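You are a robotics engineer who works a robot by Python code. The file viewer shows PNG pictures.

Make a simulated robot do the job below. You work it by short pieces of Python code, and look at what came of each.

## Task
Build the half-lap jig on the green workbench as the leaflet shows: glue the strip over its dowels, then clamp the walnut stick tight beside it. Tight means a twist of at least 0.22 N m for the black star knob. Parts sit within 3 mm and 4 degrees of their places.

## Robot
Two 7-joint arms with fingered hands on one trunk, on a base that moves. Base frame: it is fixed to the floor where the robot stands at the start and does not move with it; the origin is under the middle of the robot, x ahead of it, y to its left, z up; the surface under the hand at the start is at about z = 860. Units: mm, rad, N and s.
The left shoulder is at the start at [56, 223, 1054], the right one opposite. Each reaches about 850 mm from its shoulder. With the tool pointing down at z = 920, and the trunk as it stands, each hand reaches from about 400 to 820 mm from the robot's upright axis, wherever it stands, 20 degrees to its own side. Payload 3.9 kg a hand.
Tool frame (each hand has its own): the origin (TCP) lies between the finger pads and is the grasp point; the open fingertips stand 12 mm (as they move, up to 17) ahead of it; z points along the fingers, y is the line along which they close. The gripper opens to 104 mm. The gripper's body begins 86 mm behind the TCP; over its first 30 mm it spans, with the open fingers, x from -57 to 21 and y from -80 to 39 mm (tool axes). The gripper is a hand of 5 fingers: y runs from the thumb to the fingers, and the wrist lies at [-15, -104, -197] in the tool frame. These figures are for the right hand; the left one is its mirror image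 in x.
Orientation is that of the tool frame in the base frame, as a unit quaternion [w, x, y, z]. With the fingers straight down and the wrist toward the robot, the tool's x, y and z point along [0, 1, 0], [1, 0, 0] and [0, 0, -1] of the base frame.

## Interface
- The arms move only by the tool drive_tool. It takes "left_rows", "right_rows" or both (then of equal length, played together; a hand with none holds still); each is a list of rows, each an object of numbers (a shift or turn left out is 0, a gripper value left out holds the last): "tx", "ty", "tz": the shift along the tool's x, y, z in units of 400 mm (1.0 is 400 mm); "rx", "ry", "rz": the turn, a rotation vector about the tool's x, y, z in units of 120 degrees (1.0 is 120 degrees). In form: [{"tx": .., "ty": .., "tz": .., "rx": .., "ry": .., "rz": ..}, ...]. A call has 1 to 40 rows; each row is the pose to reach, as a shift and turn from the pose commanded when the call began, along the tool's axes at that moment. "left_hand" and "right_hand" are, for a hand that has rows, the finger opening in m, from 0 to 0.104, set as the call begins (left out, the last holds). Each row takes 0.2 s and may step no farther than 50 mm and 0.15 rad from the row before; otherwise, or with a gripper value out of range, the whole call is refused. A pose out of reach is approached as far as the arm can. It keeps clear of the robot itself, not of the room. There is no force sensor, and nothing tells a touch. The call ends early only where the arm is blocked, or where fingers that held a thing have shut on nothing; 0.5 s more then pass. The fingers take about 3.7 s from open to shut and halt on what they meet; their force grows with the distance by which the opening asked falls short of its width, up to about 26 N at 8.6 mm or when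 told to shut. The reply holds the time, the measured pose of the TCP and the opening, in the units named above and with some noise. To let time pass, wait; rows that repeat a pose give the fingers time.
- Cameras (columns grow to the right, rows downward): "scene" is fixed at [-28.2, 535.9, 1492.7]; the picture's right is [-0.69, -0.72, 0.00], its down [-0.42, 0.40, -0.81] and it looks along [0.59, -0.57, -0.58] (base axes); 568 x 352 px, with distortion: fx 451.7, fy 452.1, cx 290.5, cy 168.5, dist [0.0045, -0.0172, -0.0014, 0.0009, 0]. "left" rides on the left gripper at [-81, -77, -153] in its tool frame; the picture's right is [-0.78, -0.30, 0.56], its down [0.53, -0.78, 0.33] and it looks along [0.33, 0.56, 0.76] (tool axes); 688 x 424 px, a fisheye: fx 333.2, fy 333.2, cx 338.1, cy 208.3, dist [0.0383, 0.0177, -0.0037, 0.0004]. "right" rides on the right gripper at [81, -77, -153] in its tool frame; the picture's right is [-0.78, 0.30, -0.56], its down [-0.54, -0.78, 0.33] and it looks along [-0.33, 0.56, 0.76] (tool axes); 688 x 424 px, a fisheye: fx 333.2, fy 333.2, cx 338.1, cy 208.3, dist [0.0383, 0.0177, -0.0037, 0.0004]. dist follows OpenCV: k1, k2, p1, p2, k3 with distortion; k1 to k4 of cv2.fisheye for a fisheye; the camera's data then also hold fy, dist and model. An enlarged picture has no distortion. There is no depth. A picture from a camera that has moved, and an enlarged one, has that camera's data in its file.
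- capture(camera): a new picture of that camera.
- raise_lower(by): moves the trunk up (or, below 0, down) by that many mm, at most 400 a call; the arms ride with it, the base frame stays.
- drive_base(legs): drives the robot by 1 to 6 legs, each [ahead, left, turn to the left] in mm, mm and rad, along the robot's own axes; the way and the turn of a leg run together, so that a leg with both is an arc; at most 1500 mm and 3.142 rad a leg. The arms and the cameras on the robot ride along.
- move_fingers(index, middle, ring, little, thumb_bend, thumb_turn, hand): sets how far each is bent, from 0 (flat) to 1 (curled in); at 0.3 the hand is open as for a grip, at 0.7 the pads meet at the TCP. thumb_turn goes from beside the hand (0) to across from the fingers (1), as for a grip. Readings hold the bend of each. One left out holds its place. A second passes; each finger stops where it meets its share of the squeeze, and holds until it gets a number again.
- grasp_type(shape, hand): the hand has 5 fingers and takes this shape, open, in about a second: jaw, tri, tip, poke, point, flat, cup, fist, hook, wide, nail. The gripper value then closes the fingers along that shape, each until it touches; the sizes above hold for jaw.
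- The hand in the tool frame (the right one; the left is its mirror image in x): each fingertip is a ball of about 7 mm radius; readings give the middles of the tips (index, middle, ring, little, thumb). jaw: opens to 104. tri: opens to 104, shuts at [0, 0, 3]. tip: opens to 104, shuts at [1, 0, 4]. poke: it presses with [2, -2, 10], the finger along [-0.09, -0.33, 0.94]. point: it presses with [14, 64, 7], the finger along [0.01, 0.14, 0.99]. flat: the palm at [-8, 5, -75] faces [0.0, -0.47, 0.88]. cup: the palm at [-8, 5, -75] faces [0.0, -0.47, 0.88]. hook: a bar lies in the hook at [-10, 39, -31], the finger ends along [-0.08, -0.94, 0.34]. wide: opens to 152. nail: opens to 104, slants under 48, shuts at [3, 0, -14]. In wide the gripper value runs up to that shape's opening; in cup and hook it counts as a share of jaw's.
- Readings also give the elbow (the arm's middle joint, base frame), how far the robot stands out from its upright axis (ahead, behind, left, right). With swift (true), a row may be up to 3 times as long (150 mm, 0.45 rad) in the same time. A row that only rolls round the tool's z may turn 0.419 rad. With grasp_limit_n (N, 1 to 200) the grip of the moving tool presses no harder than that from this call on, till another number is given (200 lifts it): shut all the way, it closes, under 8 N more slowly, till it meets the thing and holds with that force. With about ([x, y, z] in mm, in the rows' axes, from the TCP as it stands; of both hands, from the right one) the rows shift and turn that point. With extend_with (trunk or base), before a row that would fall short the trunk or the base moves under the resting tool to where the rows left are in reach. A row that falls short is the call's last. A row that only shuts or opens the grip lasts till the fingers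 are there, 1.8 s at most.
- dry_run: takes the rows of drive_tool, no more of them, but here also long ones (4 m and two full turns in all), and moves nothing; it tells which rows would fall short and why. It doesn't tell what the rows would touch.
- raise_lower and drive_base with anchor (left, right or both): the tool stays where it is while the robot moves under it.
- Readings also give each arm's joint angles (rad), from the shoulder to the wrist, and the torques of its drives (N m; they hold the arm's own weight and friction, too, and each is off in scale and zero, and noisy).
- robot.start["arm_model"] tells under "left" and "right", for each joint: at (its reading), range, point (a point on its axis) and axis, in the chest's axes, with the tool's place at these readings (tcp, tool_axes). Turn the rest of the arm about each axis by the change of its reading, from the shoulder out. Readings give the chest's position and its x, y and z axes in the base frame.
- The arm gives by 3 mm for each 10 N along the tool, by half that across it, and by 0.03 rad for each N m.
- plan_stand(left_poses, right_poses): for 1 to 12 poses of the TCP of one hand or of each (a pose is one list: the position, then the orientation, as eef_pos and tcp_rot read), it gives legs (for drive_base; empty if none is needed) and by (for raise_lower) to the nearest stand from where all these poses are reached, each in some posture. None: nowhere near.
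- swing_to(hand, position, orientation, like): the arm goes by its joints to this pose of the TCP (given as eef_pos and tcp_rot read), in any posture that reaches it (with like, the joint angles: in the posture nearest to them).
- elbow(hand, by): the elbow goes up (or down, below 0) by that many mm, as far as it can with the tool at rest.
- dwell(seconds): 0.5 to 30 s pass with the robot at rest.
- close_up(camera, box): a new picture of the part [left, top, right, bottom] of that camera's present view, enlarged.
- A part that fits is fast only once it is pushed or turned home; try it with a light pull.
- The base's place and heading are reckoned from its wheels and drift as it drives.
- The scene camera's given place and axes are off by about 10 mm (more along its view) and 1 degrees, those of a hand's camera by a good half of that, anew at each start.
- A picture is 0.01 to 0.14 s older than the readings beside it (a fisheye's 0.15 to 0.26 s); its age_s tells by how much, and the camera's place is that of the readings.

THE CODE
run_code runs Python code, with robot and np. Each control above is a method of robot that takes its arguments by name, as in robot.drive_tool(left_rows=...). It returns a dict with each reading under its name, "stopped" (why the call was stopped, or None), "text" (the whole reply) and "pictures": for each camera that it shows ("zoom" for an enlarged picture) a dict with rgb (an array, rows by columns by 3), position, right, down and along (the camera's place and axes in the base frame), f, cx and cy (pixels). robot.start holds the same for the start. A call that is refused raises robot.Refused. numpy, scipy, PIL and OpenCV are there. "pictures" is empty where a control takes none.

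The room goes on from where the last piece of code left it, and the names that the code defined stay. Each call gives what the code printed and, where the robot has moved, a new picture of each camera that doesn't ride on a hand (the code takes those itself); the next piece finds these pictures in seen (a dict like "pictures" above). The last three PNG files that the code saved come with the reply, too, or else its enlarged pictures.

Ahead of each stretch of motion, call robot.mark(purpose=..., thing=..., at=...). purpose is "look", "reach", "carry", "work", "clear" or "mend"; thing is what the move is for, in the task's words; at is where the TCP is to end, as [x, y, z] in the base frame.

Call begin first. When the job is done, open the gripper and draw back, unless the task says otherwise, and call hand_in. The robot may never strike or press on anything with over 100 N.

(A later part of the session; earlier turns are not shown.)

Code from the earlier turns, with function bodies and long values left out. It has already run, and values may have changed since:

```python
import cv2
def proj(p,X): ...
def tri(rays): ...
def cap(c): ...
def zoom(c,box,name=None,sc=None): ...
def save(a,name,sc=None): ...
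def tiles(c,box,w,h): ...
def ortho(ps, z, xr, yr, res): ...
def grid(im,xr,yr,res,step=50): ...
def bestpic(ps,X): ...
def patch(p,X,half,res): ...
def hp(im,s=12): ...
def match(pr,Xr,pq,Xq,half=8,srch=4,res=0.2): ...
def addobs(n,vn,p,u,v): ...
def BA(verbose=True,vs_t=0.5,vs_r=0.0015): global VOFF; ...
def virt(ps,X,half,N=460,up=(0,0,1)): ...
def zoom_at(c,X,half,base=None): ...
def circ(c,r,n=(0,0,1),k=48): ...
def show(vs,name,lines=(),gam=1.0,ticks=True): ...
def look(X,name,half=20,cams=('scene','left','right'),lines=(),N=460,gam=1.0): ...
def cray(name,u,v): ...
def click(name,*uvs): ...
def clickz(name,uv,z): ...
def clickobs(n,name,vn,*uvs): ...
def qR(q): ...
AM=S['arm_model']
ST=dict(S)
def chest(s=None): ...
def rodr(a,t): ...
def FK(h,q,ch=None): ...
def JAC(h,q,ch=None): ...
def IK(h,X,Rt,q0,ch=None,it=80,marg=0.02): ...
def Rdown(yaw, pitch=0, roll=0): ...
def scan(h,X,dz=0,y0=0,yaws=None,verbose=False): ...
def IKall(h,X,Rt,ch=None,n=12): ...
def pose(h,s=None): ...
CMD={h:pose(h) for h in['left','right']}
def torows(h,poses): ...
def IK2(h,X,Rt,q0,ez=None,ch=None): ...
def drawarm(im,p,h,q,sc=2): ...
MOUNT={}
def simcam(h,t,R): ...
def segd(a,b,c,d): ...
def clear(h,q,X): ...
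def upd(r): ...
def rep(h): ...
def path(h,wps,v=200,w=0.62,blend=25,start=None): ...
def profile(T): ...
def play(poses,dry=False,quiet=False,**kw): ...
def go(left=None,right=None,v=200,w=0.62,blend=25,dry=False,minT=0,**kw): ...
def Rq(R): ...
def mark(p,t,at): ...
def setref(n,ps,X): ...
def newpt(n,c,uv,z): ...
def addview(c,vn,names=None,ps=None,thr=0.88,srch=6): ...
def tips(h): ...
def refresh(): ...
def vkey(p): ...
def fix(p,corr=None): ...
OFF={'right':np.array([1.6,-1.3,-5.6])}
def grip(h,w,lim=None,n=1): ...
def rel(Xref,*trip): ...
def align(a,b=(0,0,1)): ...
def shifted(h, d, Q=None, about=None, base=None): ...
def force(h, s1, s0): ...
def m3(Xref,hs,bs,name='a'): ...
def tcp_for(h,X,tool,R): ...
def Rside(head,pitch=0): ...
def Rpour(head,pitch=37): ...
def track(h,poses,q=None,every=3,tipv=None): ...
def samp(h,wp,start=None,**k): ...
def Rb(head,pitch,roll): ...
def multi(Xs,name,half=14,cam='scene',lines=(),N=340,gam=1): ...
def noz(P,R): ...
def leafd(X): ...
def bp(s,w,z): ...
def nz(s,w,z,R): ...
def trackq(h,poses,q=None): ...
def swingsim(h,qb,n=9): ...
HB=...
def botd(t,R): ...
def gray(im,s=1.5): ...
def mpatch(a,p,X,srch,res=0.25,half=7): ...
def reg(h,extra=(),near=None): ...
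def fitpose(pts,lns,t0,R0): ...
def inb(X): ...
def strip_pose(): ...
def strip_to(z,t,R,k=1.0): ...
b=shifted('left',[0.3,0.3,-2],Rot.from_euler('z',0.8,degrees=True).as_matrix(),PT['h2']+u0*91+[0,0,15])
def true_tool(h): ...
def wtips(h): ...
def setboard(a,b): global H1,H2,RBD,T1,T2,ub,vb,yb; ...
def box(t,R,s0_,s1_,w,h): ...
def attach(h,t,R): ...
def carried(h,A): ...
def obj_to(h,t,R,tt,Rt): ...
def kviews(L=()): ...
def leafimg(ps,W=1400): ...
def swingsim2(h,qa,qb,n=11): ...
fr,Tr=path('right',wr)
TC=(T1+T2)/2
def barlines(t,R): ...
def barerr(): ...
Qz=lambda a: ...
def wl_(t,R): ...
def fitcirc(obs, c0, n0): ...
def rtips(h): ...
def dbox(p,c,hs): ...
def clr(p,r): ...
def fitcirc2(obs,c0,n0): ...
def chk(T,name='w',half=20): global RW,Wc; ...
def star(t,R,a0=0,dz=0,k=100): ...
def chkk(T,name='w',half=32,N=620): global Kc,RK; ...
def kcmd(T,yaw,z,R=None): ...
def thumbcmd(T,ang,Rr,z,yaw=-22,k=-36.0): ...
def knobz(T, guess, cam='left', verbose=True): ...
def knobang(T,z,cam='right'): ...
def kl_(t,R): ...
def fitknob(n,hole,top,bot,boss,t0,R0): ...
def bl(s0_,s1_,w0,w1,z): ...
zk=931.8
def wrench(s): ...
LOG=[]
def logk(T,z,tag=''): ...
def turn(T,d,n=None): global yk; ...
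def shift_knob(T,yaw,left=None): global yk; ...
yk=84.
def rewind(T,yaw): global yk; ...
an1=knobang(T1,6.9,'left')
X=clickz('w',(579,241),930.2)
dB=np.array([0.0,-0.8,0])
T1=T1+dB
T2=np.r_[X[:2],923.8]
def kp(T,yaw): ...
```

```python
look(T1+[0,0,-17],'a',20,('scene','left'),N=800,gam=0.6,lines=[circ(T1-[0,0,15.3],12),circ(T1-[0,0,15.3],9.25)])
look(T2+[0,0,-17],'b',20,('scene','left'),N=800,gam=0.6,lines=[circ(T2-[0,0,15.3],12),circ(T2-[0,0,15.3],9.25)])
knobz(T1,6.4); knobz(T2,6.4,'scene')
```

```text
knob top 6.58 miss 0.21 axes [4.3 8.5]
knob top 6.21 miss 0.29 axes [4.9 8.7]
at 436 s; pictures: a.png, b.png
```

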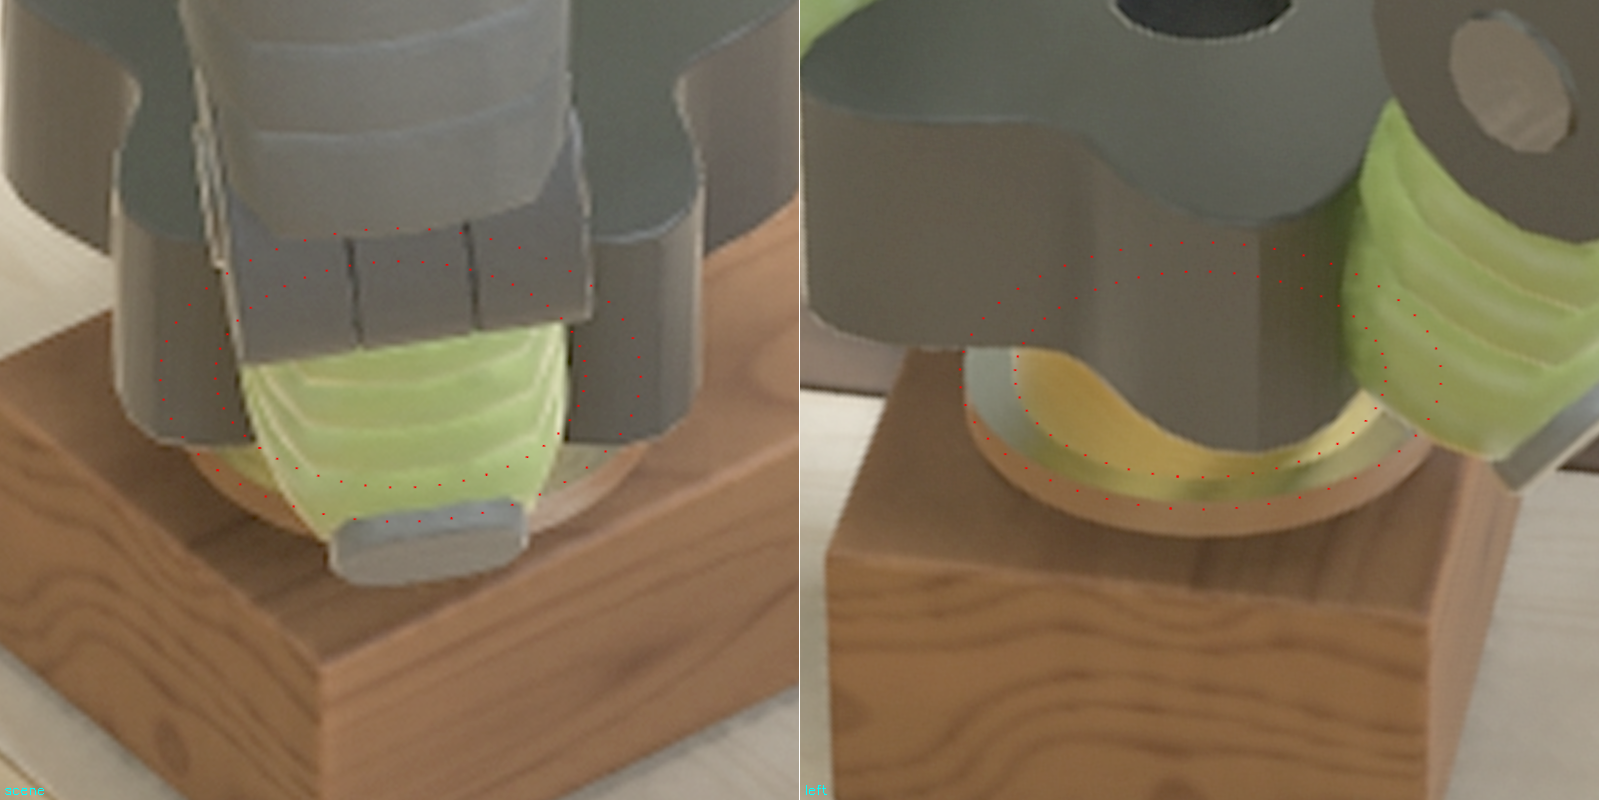

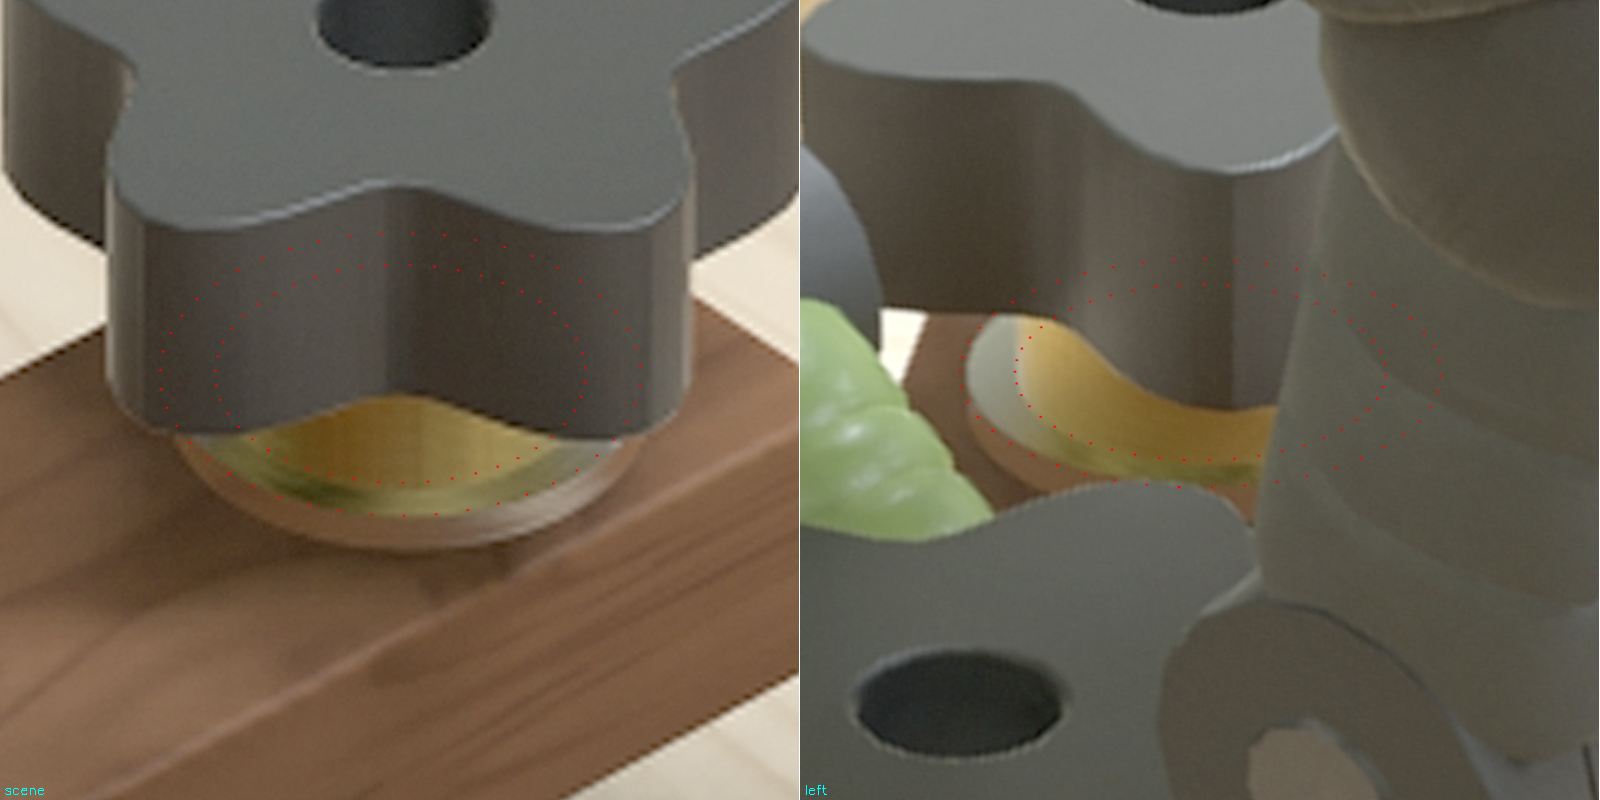

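```python
grip('right',0.046)
reg('left'); an1=knobang(T1,6.4,'left'); print(an1)
mark('reach','star knob',kp(T1,an1+72)[0])
rewind(T1,an1+72.)
go(right=[kp(T1,yk)],v=50,right_hand=0.042); print(ST['right_joint torques'])
grip('right',0.0,24); print(ST['right_joint torques'])
mark('work','star knob',CMD['right'][0])
while yk>-35:
    if turn(T1,16)>0.06: break
reg('left'); print(knobang(T1,6.2,'left'),knobang(T1,6.2,'scene'),yk%72)
look(TC+[0,0,-8],'w',62,('scene','left'),N=800,gam=0.7,lines=[circ(T2+[0,0,6.3],4.5),circ(T1+[0,0,6.2],4.5)])
```

```text
t=437.3 right [546.4  47.3 932.5] err [-0.1  -0.39  0.7 ] [-0.11  0.26  0.15] open 45.9 q [ 2.02 -0.07 -1.69  1.3   1.3  -1.85  2.05] elbow [370.7, -178.8, 1138.3]
[[8.9, 30.7, 4.2], [-9.5, 30.5, 3.9], [-25.1, -7.1, -54.6], [-36.0, -8.4, -61.8], [-0.3, -30.8, 2.7]] [0.52, 0.52, 0.95, 0.96, 0.52, 1.0]
left marks 19 good 17 med 0.14 [ 0.14  0.03 -0.04] [0.37 1.01 0.77] span [ 396. -184.] [884. 410.]
30
t=440.3 right [548.1  51.  948.6] err [1.42 1.09 0.8 ] [ 0.05 -0.1   0.17] open 45.9 q [ 1.75  0.19 -1.26  1.1   1.94 -1.42 -0.86] elbow [380.0, -268.7, 1065.5]
t=441.4 right [547.5  49.2 930.5] err [ 0.82 -0.71 -1.3 ] [-0.05 -0.23  0.17] open 41.0 q [ 1.74  0.2  -1.29  1.12  1.95 -1.38 -0.87] elbow [380.4, -271.5, 1054.0]
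[15.56, 0.32, 4.63, 1.67, 0.48, 0.66, -0.06]
t=442.9 right [547.4  49.  930.3] err [ 0.72 -0.91 -1.5 ] [ 0.05 -0.1   0.06] open 22.4 q [ 1.74  0.2  -1.29  1.12  1.95 -1.38 -0.87] elbow [380.4, -271.5, 1054.0]
[[10.6, 18.6, 5.2], [-9.1, 16.9, 2.8], [-24.3, -7.4, -60.7], [-35.4, -7.3, -66.8], [-0.4, -22.7, 2.6]] [0.59, 0.63, 0.99, 0.99, 0.6, 1.0]
[16.44, -0.59, 4.56, 1.32, 0.49, 0.67, -0.1]
t 443.8 cmd 86.0 hand 86.0 [ 0.5 -1.  -1.4] [16.95, -0.31, 5.39, 0.73, 0.37, 0.97, -0.1] [[10.6, 18.6], [-9.1, 16.9], [-1.2, -21.1]]
t 444.7 cmd 70.0 hand 70.0 [ 0.  -0.  -1.8] [16.11, -0.72, 5.73, 1.0, 0.52, 0.73, -0.04] [[9.6, 19.8], [-9.3, 17.0], [-1.2, -21.1]]
t 445.6 cmd 54.0 hand 53.9 [ 0.6 -0.2 -0.4] [15.77, -0.36, 5.76, 0.25, -0.15, 1.02, -0.04] [[9.5, 19.3], [-8.9, 16.2], [0.8, -21.3]]
t 446.5 cmd 38.0 hand 38.2 [ 0.7 -0.  -1.9] [15.97, -0.19, 6.05, -0.59, -0.53, 0.91, -0.08] [[10.3, 19.5], [-8.9, 15.3], [0.8, -21.3]]
t 447.5 cmd 22.0 hand 22.0 [-0.6 -1.  -1.2] [15.28, 0.38, 5.51, -0.75, -0.63, 0.43, -0.1] [[10.5, 19.0], [-9.3, 17.8], [-1.1, -20.8]]
t 448.4 cmd 6.0 hand 6.0 [-0.2 -0.5 -1. ] [15.82, 0.91, 6.08, -1.45, -1.24, 0.22, 0.02] [[9.4, 18.3], [-10.2, 16.8], [-2.3, -19.8]]
t 450.1 cmd -10.0 hand -9.7 [-0.4 -0.3 -0.6] [16.43, 0.99, 5.81, -0.26, -0.98, 0.26, 0.07] [[11.7, 17.7], [-8.9, 17.1], [-1.8, -20.2]]
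left marks 23 good 22 med 0.15 [ 0.11  0.04 -0.05] [0.38 0.76 0.6 ] span [ 396. -184.] [884. 410.]
70 69 62.0
at 450 s; pictures: scene, w.png
```

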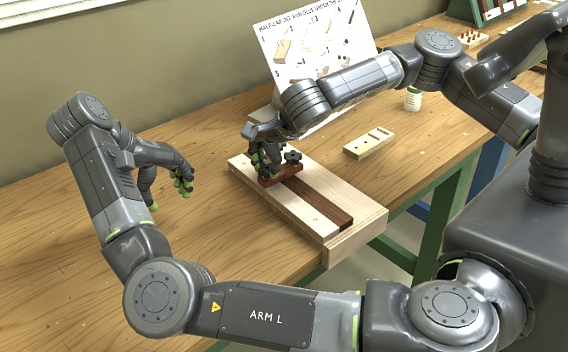

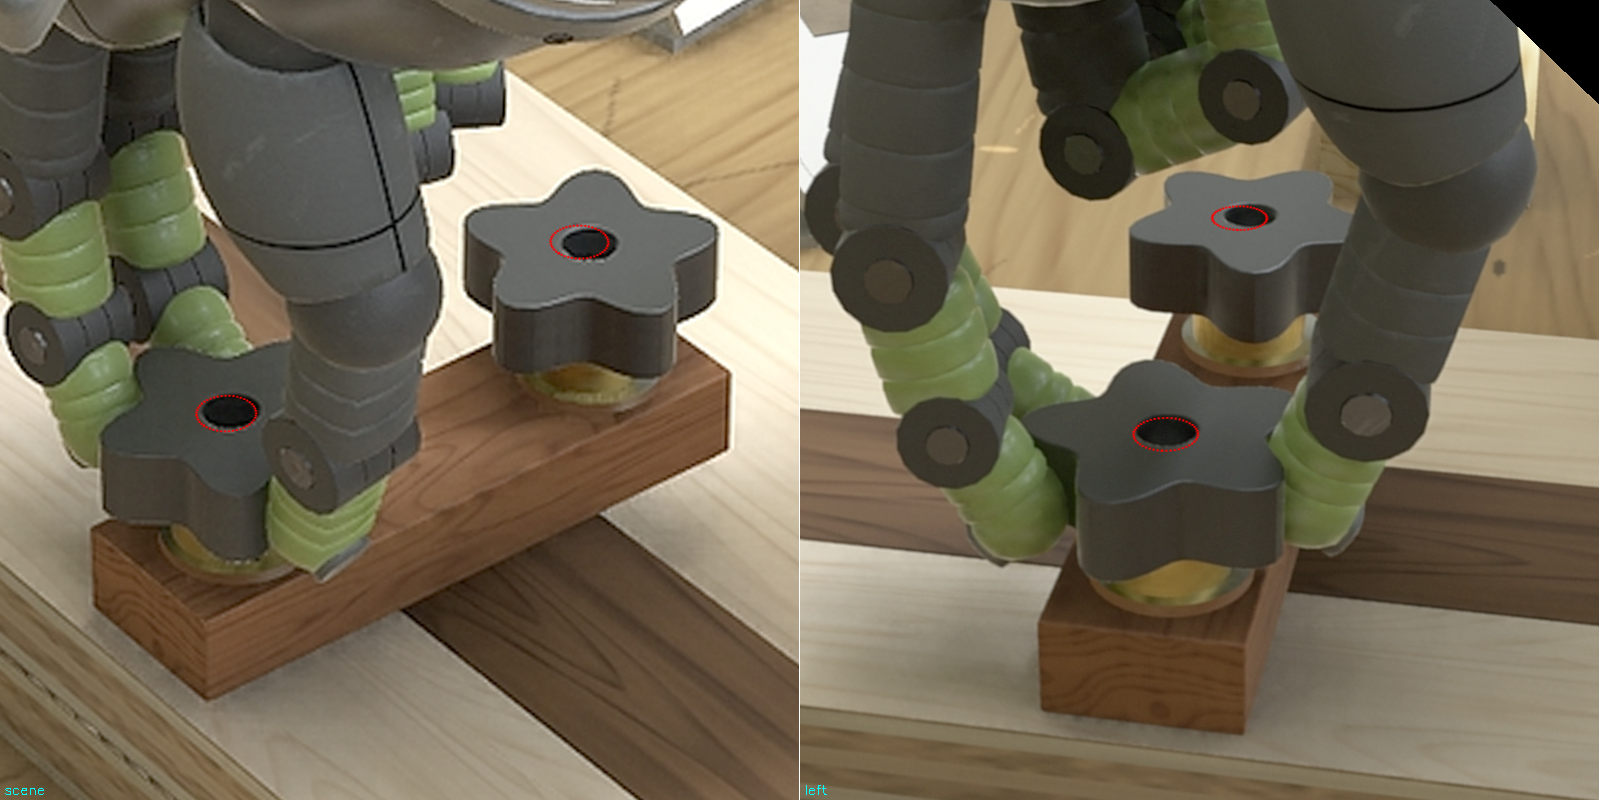

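```python
X1,e1=click('w',(230,411),(1167,431)); X2,e2=click('w',(589,243),(1250,216)); print(X1,X2,e1,e2)
T1=np.r_[clickz('w',(230,411),929.95)[:2],923.8]; T2=np.r_[clickz('w',(589,243),930.05)[:2],923.8]; print(T1,T2,np.degrees(np.arctan2(*(T1-T2)[1::-1]))-90)
multi([bp(0,2,18),bp(240,-2,18)],'ends',half=20,N=400)
RL=Rdown(-93,-30); OFF['left']=np.array([0.5,0,-5.5])
PL=tcp_for('left',bp(-8,2,25),[2.5,22.5,4.5],RL); print(PL)
wl=[(np.array([415,225,945.]),Rdown(-93,-24)),(PL+[0,6,26],RL),(PL+[0,0,8],RL)]
ps=samp('left',wl,v=170,blend=30); track('left',ps,every=2)
tR,RR=pose('right'); ptsR=np.r_[HB@RR.T+tR,[tR+RR@MOUNT['right'][0]],FK('right',ST['right_joint angles'])[2][3:]]
print([round(min(np.linalg.norm(a-b) for a in np.r_[(HB*[-1,1,1])@R.T+t,[t+R@MOUNT['left'][0]]] for b in ptsR)) for t,R in ps])
go(left=wl,v=170,blend=30,dry=True)
```

```text
[547.9   46.5  930.06] [542.31 -23.61 930.32] [0.028306184096945245, 0.02830618409697591] [0.10510787819017367, 0.1051078781901532]
[548.05  46.37 923.8 ] [542.72 -24.   923.8 ] -4.333548072749792
[389.12  80.7  894.75]
0 [572. 252. 951.] [ 1.59  0.68 -0.9   1.08  1.86 -1.79 -1.15] 0.0 elb [ 324.  420. 1023.] wr [ 596.  363. 1144.] cam [ 495.  342. 1100.] 
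2 [505. 240. 949.] [ 1.44  0.91 -0.87  1.45  2.09 -1.61 -1.03] 0.0 elb [ 268.  476. 1000.] wr [ 529.  381. 1121.] cam [ 429.  352. 1082.] 
4 [438. 229. 946.] [ 1.21  1.1  -0.73  1.74  2.26 -1.44 -1.  ] 0.0 elb [206. 513. 982.] wr [ 463.  395. 1093.] cam [ 362.  359. 1061.] 
6 [407. 182. 937.] [ 1.03  1.09 -0.61  1.92  2.26 -1.29 -0.93] 0.0 elb [194. 512. 958.] wr [ 431.  361. 1069.] cam [ 331.  321. 1041.] 
8 [395. 116. 926.] [ 0.97  0.95 -0.6   2.03  2.11 -1.17 -0.8 ] 0.0 elb [215. 487. 925.] wr [ 419.  301. 1049.] cam [ 319.  260. 1022.] 
10 [389.  81. 903.] [ 0.91  0.86 -0.61  2.07  1.99 -1.12 -0.76] 0.0 elb [222. 468. 897.] wr [ 414.  269. 1021.] cam [313. 227. 996.] 
[149, 138, 114, 95, 85, 84, 81, 78, 69, 68, 64]
every row is in reach
at 450 s; pictures: scene, ends.png
```

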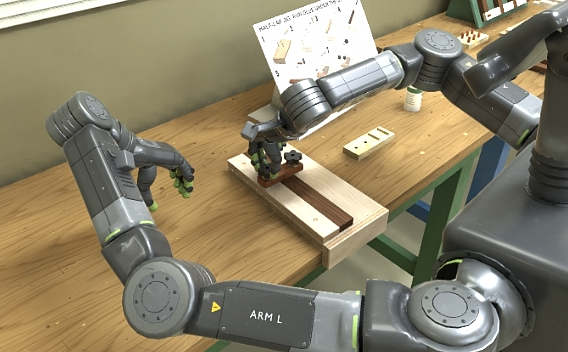

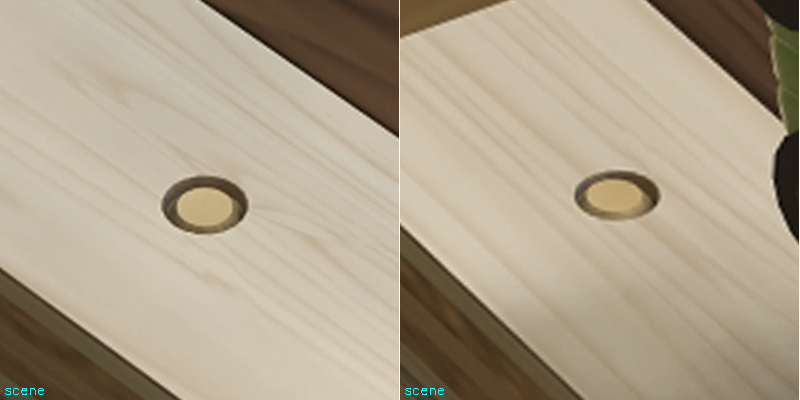

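```python
RL=Rdown(-93,-25); PL=tcp_for('left',bp(-10,2,25),[2.5,22.5,4.5],RL)
wl=[(np.array([415,225,945.]),Rdown(-93,-22)),(PL+[0,6,26],RL),(PL+[0,0,6],RL)]
mark('reach','base board',PL)
go(left=wl,v=170,blend=30,left_hand=0.030)
sL=dict(ST); print([inb(x).round(1) for x in rtips('left')]); print(ST['right_joint torques'])
mark('work','base board',PL-[0,0,6])
for dz in(8,3,3):
    play({'left':[shifted('left',[0,0,-dz/2]),shifted('left',[0,0,-dz])]}); F=force('left',ST,sL); print(F,ST['left_fingertips'][:3])
    if F[2]>6: break
rep('right'); print(ST['right_joint torques'])
look(bp(60,0,40),'w',130,('scene',),N=900)
```

```text
t=453.1 left [384.   82.8 905.9] err [-3.15  1.42  3.23] [-0.07  0.12 -0.19] open 29.4 q [ 0.98  0.87 -0.65  2.09  1.94 -1.16 -0.68] elbow [226.9, 464.8, 914.5]
[array([-21.9,   3.6,  34.2]), array([-4.4,  4.2, 34.6]), array([11.4,  5.5, 37.2]), array([26.2,  8.8, 49.6]), array([-15.8,  45.5,  16.3])]
[16.17, 1.52, 5.54, -1.08, -1.29, -0.01, 0.01]
t=453.7 left [386.   82.  898.5] err [-1.15  0.62  3.83] [-0.32  0.03 -0.06] open 29.5 q [ 0.96  0.87 -0.66  2.09  1.94 -1.15 -0.7 ] elbow [225.1, 466.9, 911.3]
[0.62 0.32 4.7 ] [[-6.1, 22.1, 4.4], [11.0, 21.7, 4.2], [27.2, 21.8, 0.9]]
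t=454.3 left [385.5  82.7 895.9] err [-1.65  1.32  4.23] [-0.43 -0.04 -0.39] open 30.9 q [ 0.95  0.87 -0.65  2.08  1.94 -1.15 -0.71] elbow [223.4, 464.8, 911.7]
[-0.76  1.28  7.75] [[-6.1, 22.1, 4.4], [11.1, 23.5, 2.7], [27.2, 21.8, 0.9]]
t=454.3 right [546.5  48.1 931.3] err [-0.59  0.08 -0.5 ] [ 0.07 -0.14  0.18] open 19.6 q [ 1.99  0.13 -1.64  1.58  1.16 -1.56  1.62] elbow [373.8, -250.5, 1136.0]
[16.11, 1.52, 5.84, -1.15, -1.07, 0.07, -0.02]
at 454 s; pictures: scene, w.png
```

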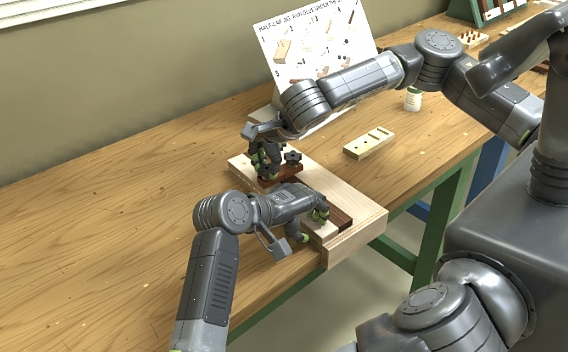

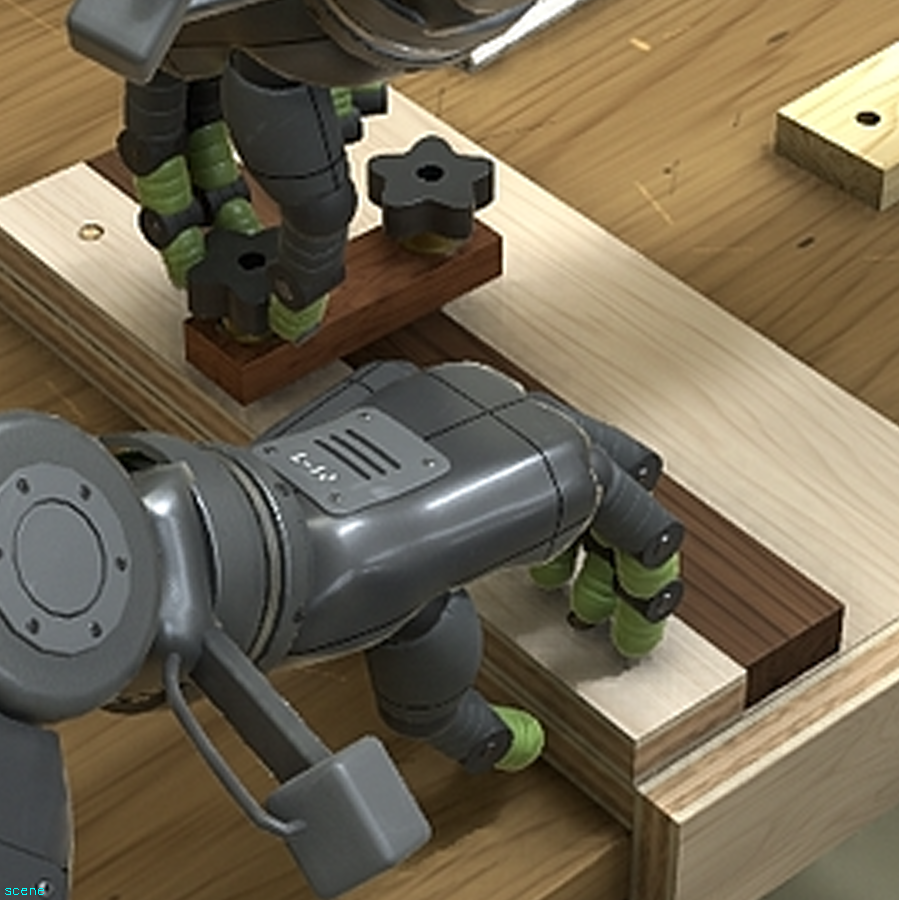

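```python
def boardang():
    b=cap('scene'); out=[]
    for T,z in((T1,6.1),(T2,6.2)):
        out.append(knobang(T,z,'scene'))
    return out
def patch_of(X,half=12): return virt(zoom_at('scene',X,half),X,half,240)['rgb'].astype(np.float32).mean(2)
DW=bp(240,-2,18); ref_d=patch_of(DW)
def dowel_shift():
    g=patch_of(DW); r=cv2.matchTemplate(g,ref_d[70:160,60:200],cv2.TM_CCOEFF_NORMED); _,sc,_,(u,v)=cv2.minMaxLoc(r); return (u-60)/10,(v-70)/10,round(sc,2)
print(boardang(),ST['right_fingertips'])
mark('work','star knob',CMD['right'][0])
for i in range(3):
    tq=turn(T1,8); print('   knobs',boardang(),'hand',yk%72,'far dowel',dowel_shift(),ST['right_opening'])
    if tq>0.27: break
reg('right')
look(T1+[0,0,0],'w',45,('scene','right'),N=800,gam=0.7,lines=[circ(T2+[0,0,6.3],4.5),circ(T1+[0,0,6.1],4.5)])
```

```text
[69, 31] [[11.7, 17.7, 4.8], [-8.9, 17.1, 3.5], [-25.2, -3.9, -65.6], [-37.5, -6.5, -71.2], [-0.6, -19.4, 2.3]]
t 455.0 cmd -18.0 hand -17.8 [-0.6  1.  -0.6] [16.63, 1.33, 5.1, -1.05, -0.91, -0.54, 0.0] [[11.7, 17.7], [-8.9, 17.1], [-2.2, -19.7]]
   knobs [66, 19] hand 54.0 far dowel (0.2, -0.1, 0.99) 19.6
t 455.6 cmd -26.0 hand -25.8 [-0.9  1.2  0. ] [16.08, 1.37, 5.14, -1.01, -0.57, -0.76, -0.02] [[11.7, 17.7], [-8.9, 17.1], [-2.2, -19.7]]
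   knobs [59, 19] hand 46.0 far dowel (0.2, -0.1, 0.99) 19.6
t 456.3 cmd -34.0 hand -33.8 [-0.6  0.8 -0.1] [15.97, 1.52, 4.7, -0.87, -0.82, -0.78, 0.02] [[11.7, 17.7], [-8.9, 17.1], [-2.9, -20.2]]
   knobs [50, 17] hand 38.0 far dowel (1.2, -0.4, 0.99) 19.6
right marks 44 good 43 med 0.07 [ 0.39 -0.13 -0.57] [-0.99 -0.73 -1.46] span [ 439. -167.] [892. 250.]
at 456 s; pictures: scene, w.png
```

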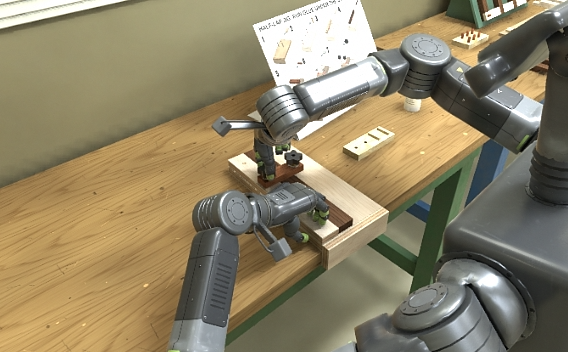

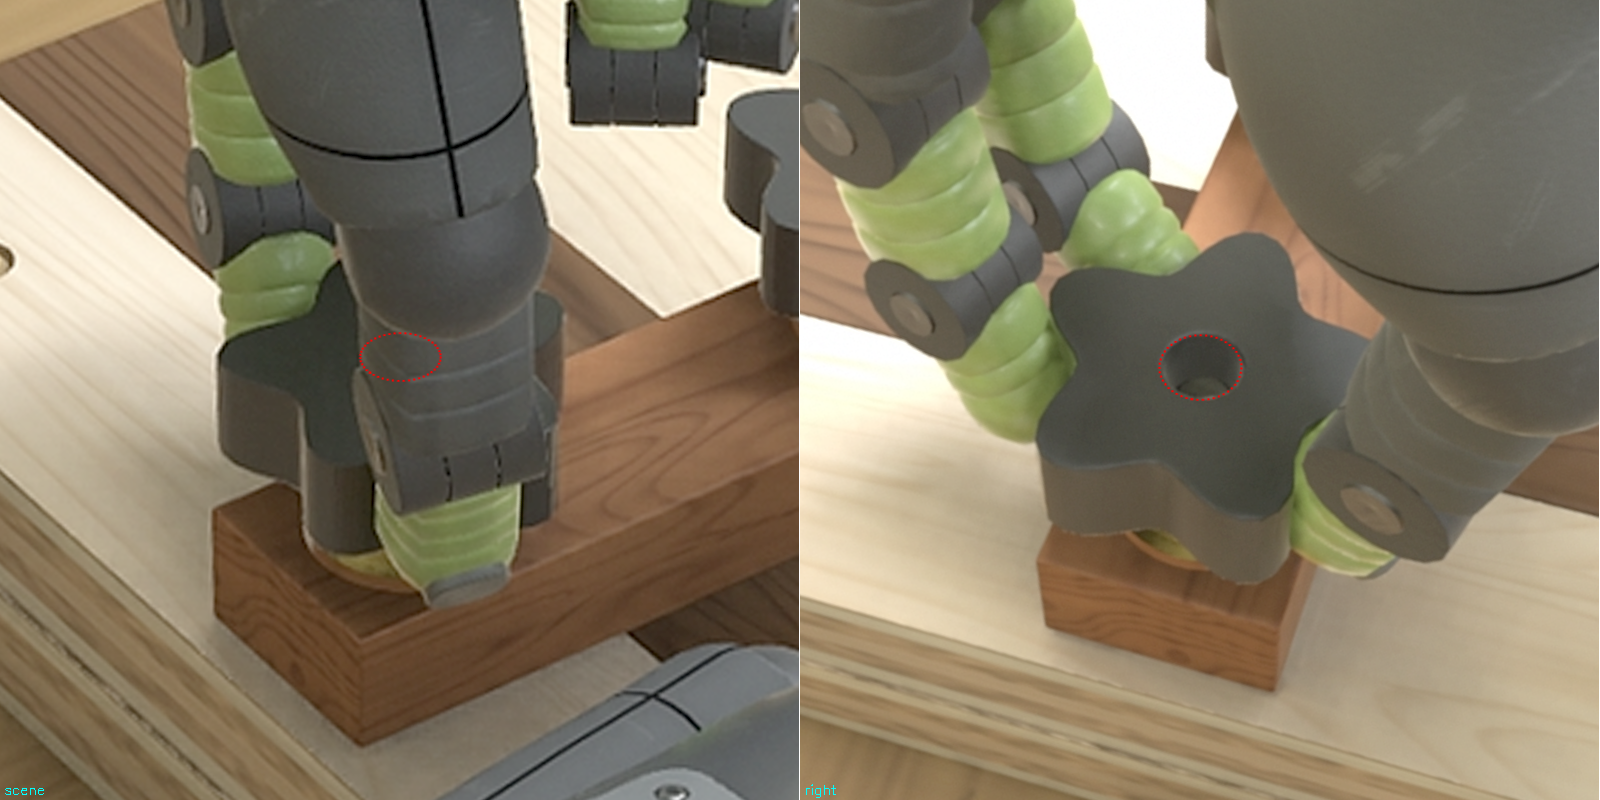

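```python
def solvew(s,dt,tilt=0.12):
    Jt,_=wrench(s); sg=np.array([.45,.4,.3,.3,.12,.12,.025]); A=np.r_[Jt/sg[:,None],np.diag([1/20]*3+[1/tilt]*2+[1/3])]; b=np.r_[dt/sg,np.zeros(6)]
    w=np.linalg.lstsq(A,b,rcond=None)[0]; return w,np.sqrt(np.diag(np.linalg.inv(A.T@A)))
print(solvew(ST,np.array([2.2,0.05,0.85,0.18,-0.11,-0.72,0.075])))
# gravity + friction model fitted on the free strokes
def regress(s):
    q=np.array(s['right_joint angles']); m=AM['right']; t,R=chest(s); R=R.copy(); Rs=[];axs=[]
    for i in range(7):
        a=np.array(m['axis'][i]);a=a/np.linalg.norm(a); axs.append(R@a); R=R@rodr(a,q[i]-m['at'][i]); Rs.append(R)
    Y=np.zeros((7,21))
    for j in range(7):
        for l in range(j,7): Y[j,3*l:3*l+3]=np.cross([0,0,1.],axs[j])@Rs[l]
    return np.c_[Y,np.eye(7)]
S=[l[0] for l in LOG]; tt=np.array([s['time_s'] for s in S]); Qs=np.array([s['right_joint angles'] for s in S])
dq=np.r_[np.zeros((1,7)),np.diff(Qs,axis=0)]
for i in range(len(S)-1):
    if i==0 or tt[i]-tt[i-1]>5.5: dq[i]=dq[i+1]
Ys=[np.c_[regress(s),np.diag(np.tanh(d/0.015))] for s,d in zip(S,dq)]; sg=np.array([.9,.6,.5,.5,.2,.2,.04])
fr=[i for i in range(2,len(S)) if tt[i]<447.6]
A=np.vstack([Ys[i]/sg[:,None] for i in fr]); b=np.concatenate([np.array(S[i]['right_joint torques'])/sg for i in fr])
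pri=np.r_[np.full(21,1/20),1/sg,1/sg]; TH=np.linalg.lstsq(np.r_[A,np.diag(pri)],np.r_[b,np.zeros(35)],rcond=None)[0]; print(TH[21:28],TH[28:])
for i in range(2,len(S)):
    w,sd=solvew(S[i],np.array(S[i]['right_joint torques'])-Ys[i]@TH); print('%.1f %6.1f'%(tt[i],LOG[i][1]),'%.1f'%(LOG[i][2]-LOG[i][1]),w.round(2))
print(sd)
look(T2+[0,0,0],'b',35,('scene',),N=700,gam=0.7,lines=[star(T2+[0,0,6.3],np.eye(3),28)])
```

```text
(array([-2.84, -1.26,  4.82, -0.05, -0.07, -0.19]), array([0.69, 0.63, 0.71, 0.11, 0.11, 0.07]))
Traceback (most recent call last):
  File "code225", line 15, in <module>
    S=[l[0] for l in LOG]; tt=np.array([s['time_s'] for s in S]); Qs=np.array([s['right_joint angles'] for s in S])
       ~^^^
KeyError: 0
at 456 s; pictures: none, as the robot has not moved
```

```python
def wtable(t_from=0):
    global TH
    LT=[l for l in LOG if isinstance(l,tuple)][2:]
    S=[l[0] for l in LT]; tt=np.array([s['time_s'] for s in S]); Qs=np.array([s['right_joint angles'] for s in S])
    dq=np.r_[np.zeros((1,7)),np.diff(Qs,axis=0)]
    for i in range(len(S)):
        if i==0 or LT[i][1]>LT[i-1][1]: dq[i]=dq[i+1] if i+1<len(S) else np.linalg.pinv(JAC('right',Qs[i],chest())[0])@[0,0,0,0,0,-0.2]
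    Ys=[np.c_[regress(s),np.diag(np.tanh(d/0.015))] for s,d in zip(S,dq)]; sg=np.array([.9,.6,.5,.5,.2,.2,.04])
    fr=[i for i in range(len(S)) if tt[i]<447.6]
    A=np.vstack([Ys[i]/sg[:,None] for i in fr]); b=np.concatenate([np.array(S[i]['right_joint torques'])/sg for i in fr])
    pri=np.r_[np.full(21,1/20),1/sg,1/sg]; TH=np.linalg.lstsq(np.r_[A,np.diag(pri)],np.r_[b,np.zeros(35)],rcond=None)[0]
    for i in range(len(S)):
        if tt[i]<t_from: continue
        w,sd=solvew(S[i],np.array(S[i]['right_joint torques'])-Ys[i]@TH); print('%.1f %6.1f'%(tt[i],LT[i][1]),'%.1f'%(LT[i][2]-LT[i][1]),w.round(2))
wtable(); print(TH[21:28],TH[28:])
look(T2+[0,0,0],'b',35,('scene',),N=700,gam=0.7,lines=[star(T2+[0,0,6.3],np.eye(3),28)])
```

```text
398.3   93.0 0.1 [-0.71 -0.53  0.58  0.05 -0.01  0.02]
399.2   77.0 0.1 [ 1.18  0.41  0.5   0.   -0.01 -0.04]
400.1   61.0 -0.1 [ 0.62 -0.79 -0.2   0.01 -0.05  0.02]
401.0   45.0 -0.2 [-0.32 -0.6   0.92 -0.04 -0.02 -0.  ]
401.8   29.0 -0.2 [ 0.55  0.19 -1.11 -0.02  0.03  0.02]
402.6   13.0 0.1 [ 0.53  0.34  0.32 -0.07 -0.02 -0.06]
403.3   -3.0 -0.2 [ 1.41  0.27 -1.27 -0.03 -0.   -0.03]
404.1  -18.0 -0.1 [ 2.14  0.48  0.38 -0.05 -0.04 -0.03]
405.0  -33.0 0.1 [ 1.33 -0.37 -0.3  -0.02 -0.05  0.01]
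405.9  -48.0 -0.1 [-2.23  0.44  0.75 -0.   -0.09  0.1 ]
416.4   68.0 0.2 [-0.88  0.05  1.7   0.02 -0.05 -0.02]
417.1   52.0 0.1 [ 0.47  0.29  1.6  -0.01 -0.01 -0.01]
417.9   36.0 -0.0 [ 1.1   0.56  1.49 -0.05 -0.03 -0.08]
418.9   20.0 -0.0 [ 0.15 -0.23  1.17 -0.03 -0.02  0.01]
419.7    4.0 -0.4 [ 0.99  0.16  0.91  0.03 -0.04  0.03]
420.5  -12.0 0.1 [-0.05 -0.61  0.85 -0.03 -0.04 -0.05]
421.3  -28.0 -0.2 [-0.98 -0.62  0.39  0.01 -0.02  0.04]
422.1  -44.0 -0.1 [-0.15  0.61  1.74  0.01 -0.03  0.04]
429.6   84.0 0.2 [ 0.74  1.9  -1.34 -0.09 -0.02 -0.06]
430.5   68.0 -0.0 [ 0.27  1.94 -1.69  0.03 -0.05 -0.02]
431.3   52.0 0.1 [ 0.24  0.63 -1.92  0.01 -0.04 -0.02]
432.1   36.0 -0.0 [-0.4   0.29 -2.18 -0.01  0.01 -0.08]
433.0   20.0 -0.0 [ 0.08  0.37 -2.51  0.03  0.04 -0.  ]
433.9    4.0 -0.2 [ 0.56  0.62 -2.01  0.04  0.03  0.04]
434.6  -12.0 0.1 [ 0.27  1.28 -2.5   0.04  0.06  0.  ]
435.3  -28.0 0.0 [ 0.59  0.17 -2.72  0.06  0.04  0.02]
436.0  -44.0 0.1 [ 0.38 -0.25 -1.84  0.05  0.02  0.05]
443.8   86.0 -0.0 [ 0.27 -1.56  1.68 -0.07  0.02  0.04]
444.7   70.0 -0.0 [-2.81 -1.85  1.56 -0.04  0.04  0.05]
445.6   54.0 -0.1 [-1.27 -0.6   0.79 -0.01  0.   -0.  ]
446.5   38.0 0.2 [-1.03 -0.71  1.35 -0.01  0.03  0.05]
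447.5   22.0 0.0 [-1.61 -1.37  0.69  0.03  0.06  0.03]
448.4    6.0 -0.0 [ 0.48 -0.66  2.24  0.01  0.07 -0.06]
450.1  -10.0 0.3 [-1.47  0.27  2.61  0.11  0.01 -0.07]
455.0  -18.0 0.2 [-1.73 -1.73  3.3   0.01  0.05 -0.16]
455.6  -26.0 0.2 [-2.84 -1.83  2.68  0.03  0.08 -0.17]
456.3  -34.0 0.2 [-1.8  -1.47  2.62  0.02  0.01 -0.17]
[ 0.08 -0.73 -0.02  1.03 -0.07  0.26  0.02] [ 0.37  0.07 -0.06 -0.21 -0.02 -0.03  0.02]
at 456 s; pictures: b.png
```

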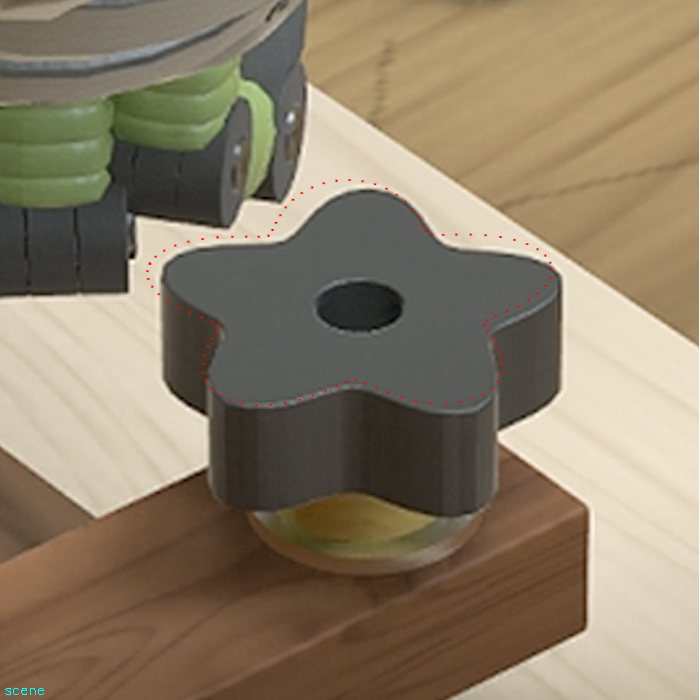

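```python
def turn(T,d,n=None,left=None):
    global yk
    n=n or int(np.ceil(d/8)); P_={'right':[kp(T,yk-d*(i+1)/n) for i in range(n)]}
    if left is not None: P_['left']=[left]*n
    play(P_,quiet=True); yk-=d
    t,R=pose('right'); yaw=np.degrees(np.arctan2(R[1,1],R[0,1])); LOG.append((dict(ST),yk,yaw,0))
    print('t %.1f cmd %.1f hand %.1f'%(ST['time_s'],yk,yaw),(t-CMD['right'][0]).round(1),ST['right_joint torques'],np.array(ST['right_fingertips'])[[0,1,4],:2].tolist())
    q=np.array(ST['right_joint angles']); prev=[l for l in LOG if isinstance(l,tuple)][-2]
    d_=q-np.array(prev[0]['right_joint angles']) if prev[1]>yk else np.linalg.pinv(JAC('right',q,chest())[0])@[0,0,0,0,0,-0.2]
    w,sd=solvew(ST,np.array(ST['right_joint torques'])-np.c_[regress(ST),np.diag(np.tanh(d_/0.015))]@TH); print('      wrench',w.round(2),'left F',force('left',ST,sL).round(1))
    return -w[5]
for i in range(3):
    m=turn(T1,8,left=shifted('left',[0,-1,-3.5]) if i==0 else None); print('   knob',knobang(T1,6.1,'scene'),'hand',yk%72,'far dowel',dowel_shift(),ST['right_opening'])
    if m>0.38: break
reg('right'); print(knobang(T1,6.1,'right'))
look(T1+[0,0,0],'w',45,('scene','right'),N=800,gam=0.7,lines=[circ(T2+[0,0,6.3],4.5),circ(T1+[0,0,6.1],4.5)])
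```

```text
t 456.9 cmd -42.0 hand -41.5 [ 0.5 -0.4 -0.1] [16.95, 1.3, 5.34, -0.91, -0.72, -0.81, 0.09] [[11.7, 17.7], [-8.9, 17.1], [-3.0, -20.2]]
      wrench [-2.42 -0.44  4.79  0.05  0.05 -0.25] left F [-1.9  2.4 16.7]
   knob 43 hand 30.0 far dowel (1.8, -0.6, 0.99) 18.8
t 457.4 cmd -50.0 hand -49.5 [ 0.6 -0.7  0. ] [16.94, 1.31, 5.28, -0.52, -0.34, -1.07, 0.06] [[11.7, 17.7], [-8.8, 18.2], [-3.8, -19.2]]
      wrench [-3.9  -0.61  5.19  0.09  0.07 -0.28] left F [-2.4  0.7 16.4]
   knob 36 hand 22.0 far dowel (2.6, -0.8, 1.0) 18.7
t 458.0 cmd -58.0 hand -57.5 [-0.6 -1.6 -1. ] [16.4, 0.48, 4.77, -0.33, -0.16, -0.99, 0.1] [[11.6, 17.5], [-7.6, 17.9], [-4.4, -19.3]]
      wrench [-3.81  0.58  3.86  0.06  0.06 -0.34] left F [-2.7  1.1 17.2]
   knob 18 hand 14.0 far dowel (3.5, -1.1, 0.99) 18.7
right marks 50 good 47 med 0.09 [ 0.61 -0.49 -1.  ] [-0.75 -0.3  -2.55] span [ 439. -439.] [892. 204.]
27
at 458 s; pictures: scene, w.png
```

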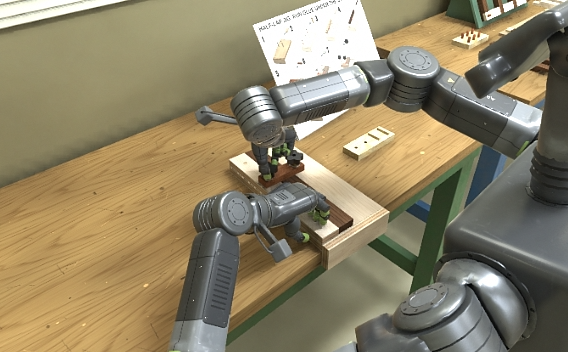

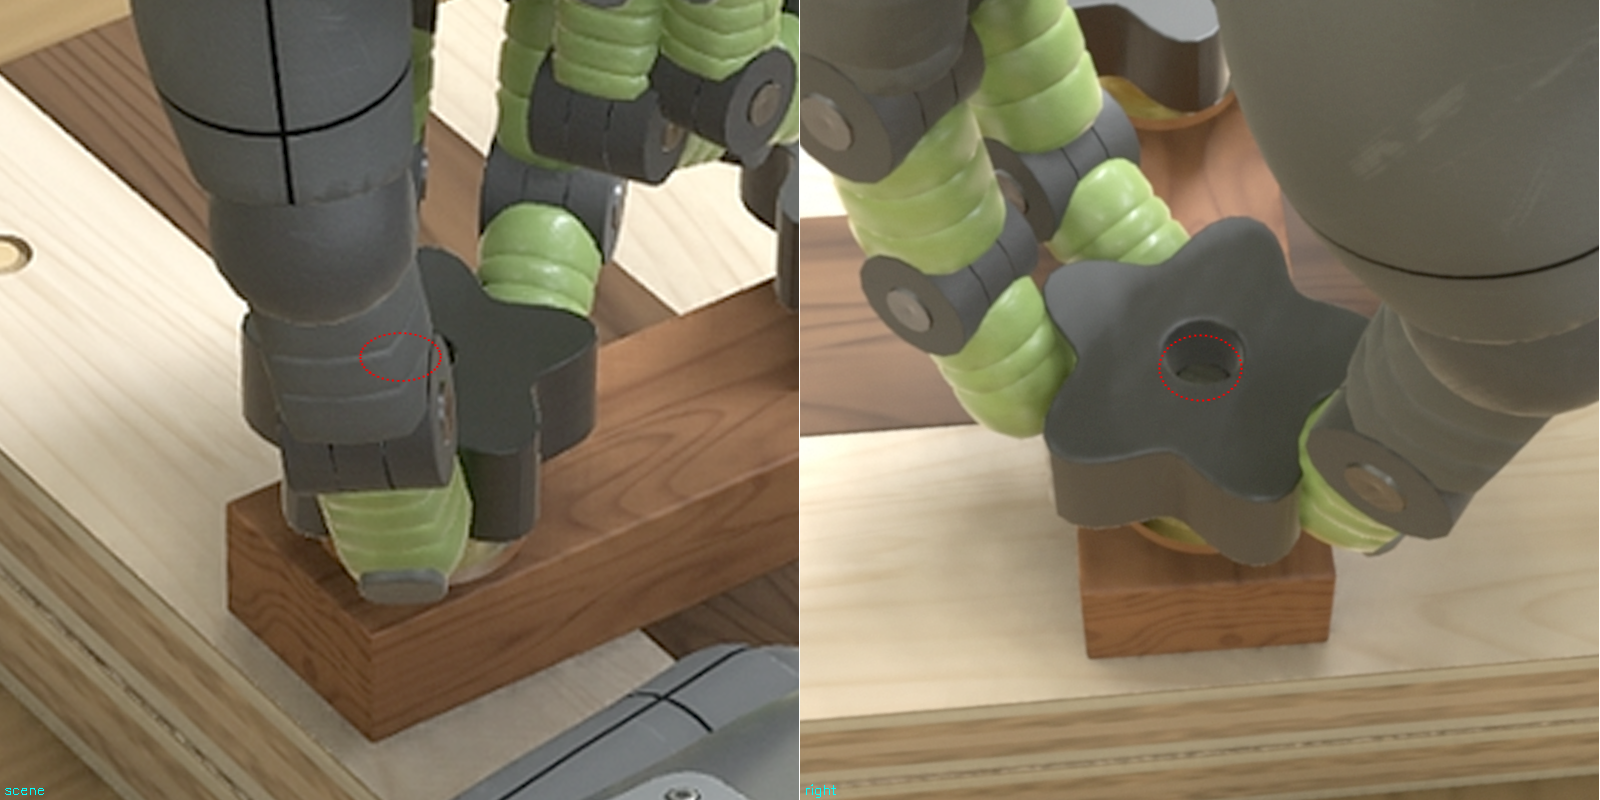

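```python
sG=dict(ST)
grip('right',0.046); dt=np.array(sG['right_joint torques'])-ST['right_joint torques']; print(dt,solvew(ST,dt)[0])
multi([T1+[0,0,4],T2+[0,0,4]],'k',half=30,N=600,gam=0.7,lines=[circ(T2+[0,0,6.3],4.5),circ(T1+[0,0,6.0],4.5)])
```

```text
t=460.4 right [546.9  47.  931.6] err [ 0.69  0.17 -0.2 ] [ 0.06 -0.05 -0.2 ] open 47.1 q [ 1.96 -0.15 -1.65  1.13  1.29 -1.98  2.18] elbow [369.5, -156.1, 1125.6]
[[8.9, 30.2, 4.1], [-7.4, 31.3, 4.0], [-25.3, -7.6, -55.0], [-36.3, -8.1, -61.7], [-0.1, -30.6, 3.5]] [0.52, 0.52, 0.95, 0.96, 0.51, 1.0]
[ 2.12 -0.5   1.31 -0.11  0.4  -0.86  0.17] [-4.27  0.06  5.44  0.01  0.05 -0.38]
at 460 s; pictures: scene, k.png
```

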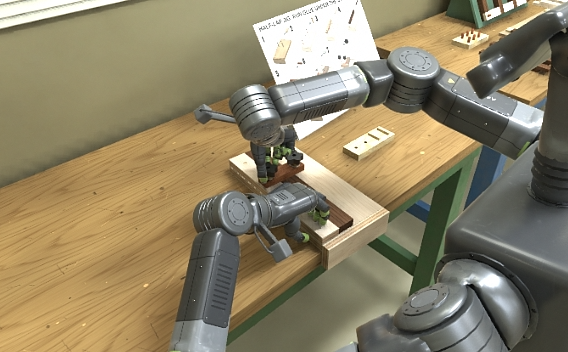

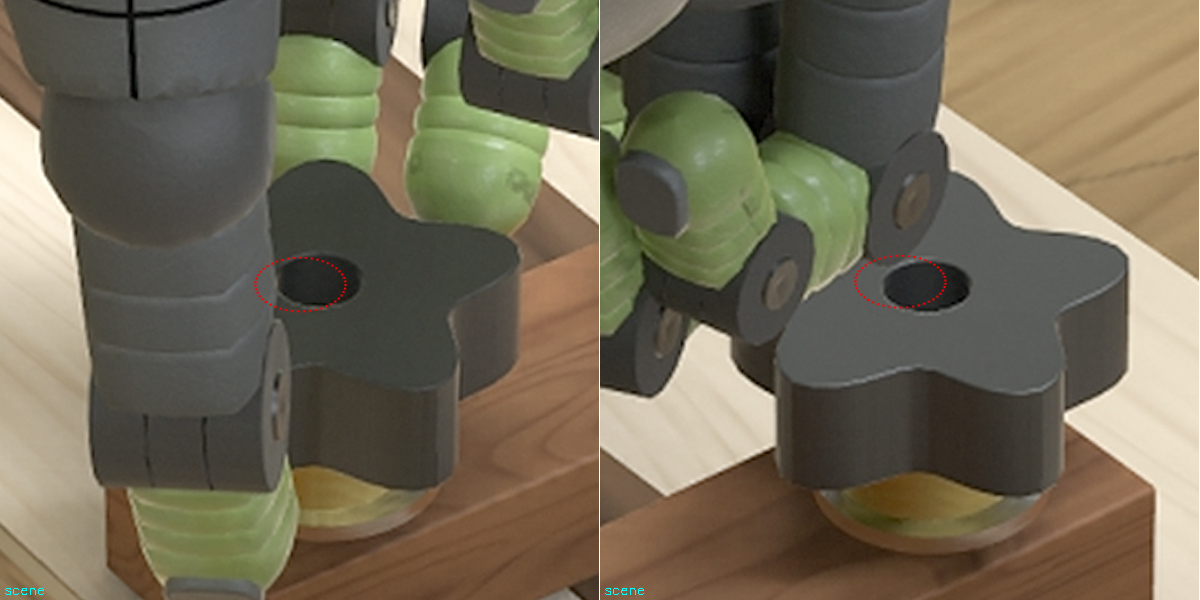

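```python
T1=np.r_[clickz('k',(317,279),929.7)[:2],923.8]; T2=np.r_[clickz('k',(927,286),930.0)[:2],923.8]; print(T1,T2,np.linalg.norm(T1-T2),np.degrees(np.arctan2(*(T1-T2)[1::-1]))-90)
reg('right'); an1=knobang(T1,5.9,'right'); an2=knobang(T2,6.2,'scene'); print(an1,an2)
assert 18<an2<34
mark('reach','star knob',kp(T2,an2+72)[0])
rewind(T2,an2+72.)
reg('right'); print(knobang(T2,6.2,'right'),knobang(T1,5.9,'scene'),knobz(T1,5.9,'scene'),((wtips('right')-T2-[0,0,6.2])@Qz(yk))[[0,1,4]])
look(T2+[0,0,12],'w',48,('scene','right'),N=620,gam=0.75,lines=[star(T2+[0,0,6.2],np.eye(3),an2),circ(T2+[0,0,6.2],4.5)]+[x for x in wtips('right')])
```

```text
[547.66  44.45 923.8 ] [540.32 -25.41 923.8 ] 70.25003586785368 -6.002010001418739
right marks 48 good 45 med 0.07 [0.02 0.02 0.03] [-1.82 -0.95 -0.58] span [ 439. -439.] [892. 202.]
29 24
t=463.5 right [538.  -23.4 946.1] err [-1.14  0.05 -1.7 ] [-0.19 -0.06  0.07] open 47.1 q [ 1.75  0.43 -1.3   1.31  1.98 -1.37 -0.78] elbow [364.2, -339.5, 1063.8]
right marks 50 good 44 med 0.13 [ 0.03  0.03 -0.02] [-0.96 -0.2  -4.47] span [ 421. -250.] [885. 470.]
knob top 5.78 miss 0.32 axes [5.  8.8]
23 29 5.776994140499141 [[ 30.61  11.54  10.42]
 [ 31.74  -4.76  10.55]
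 [-30.18   2.44  10.15]]
at 464 s; pictures: scene, w.png
```

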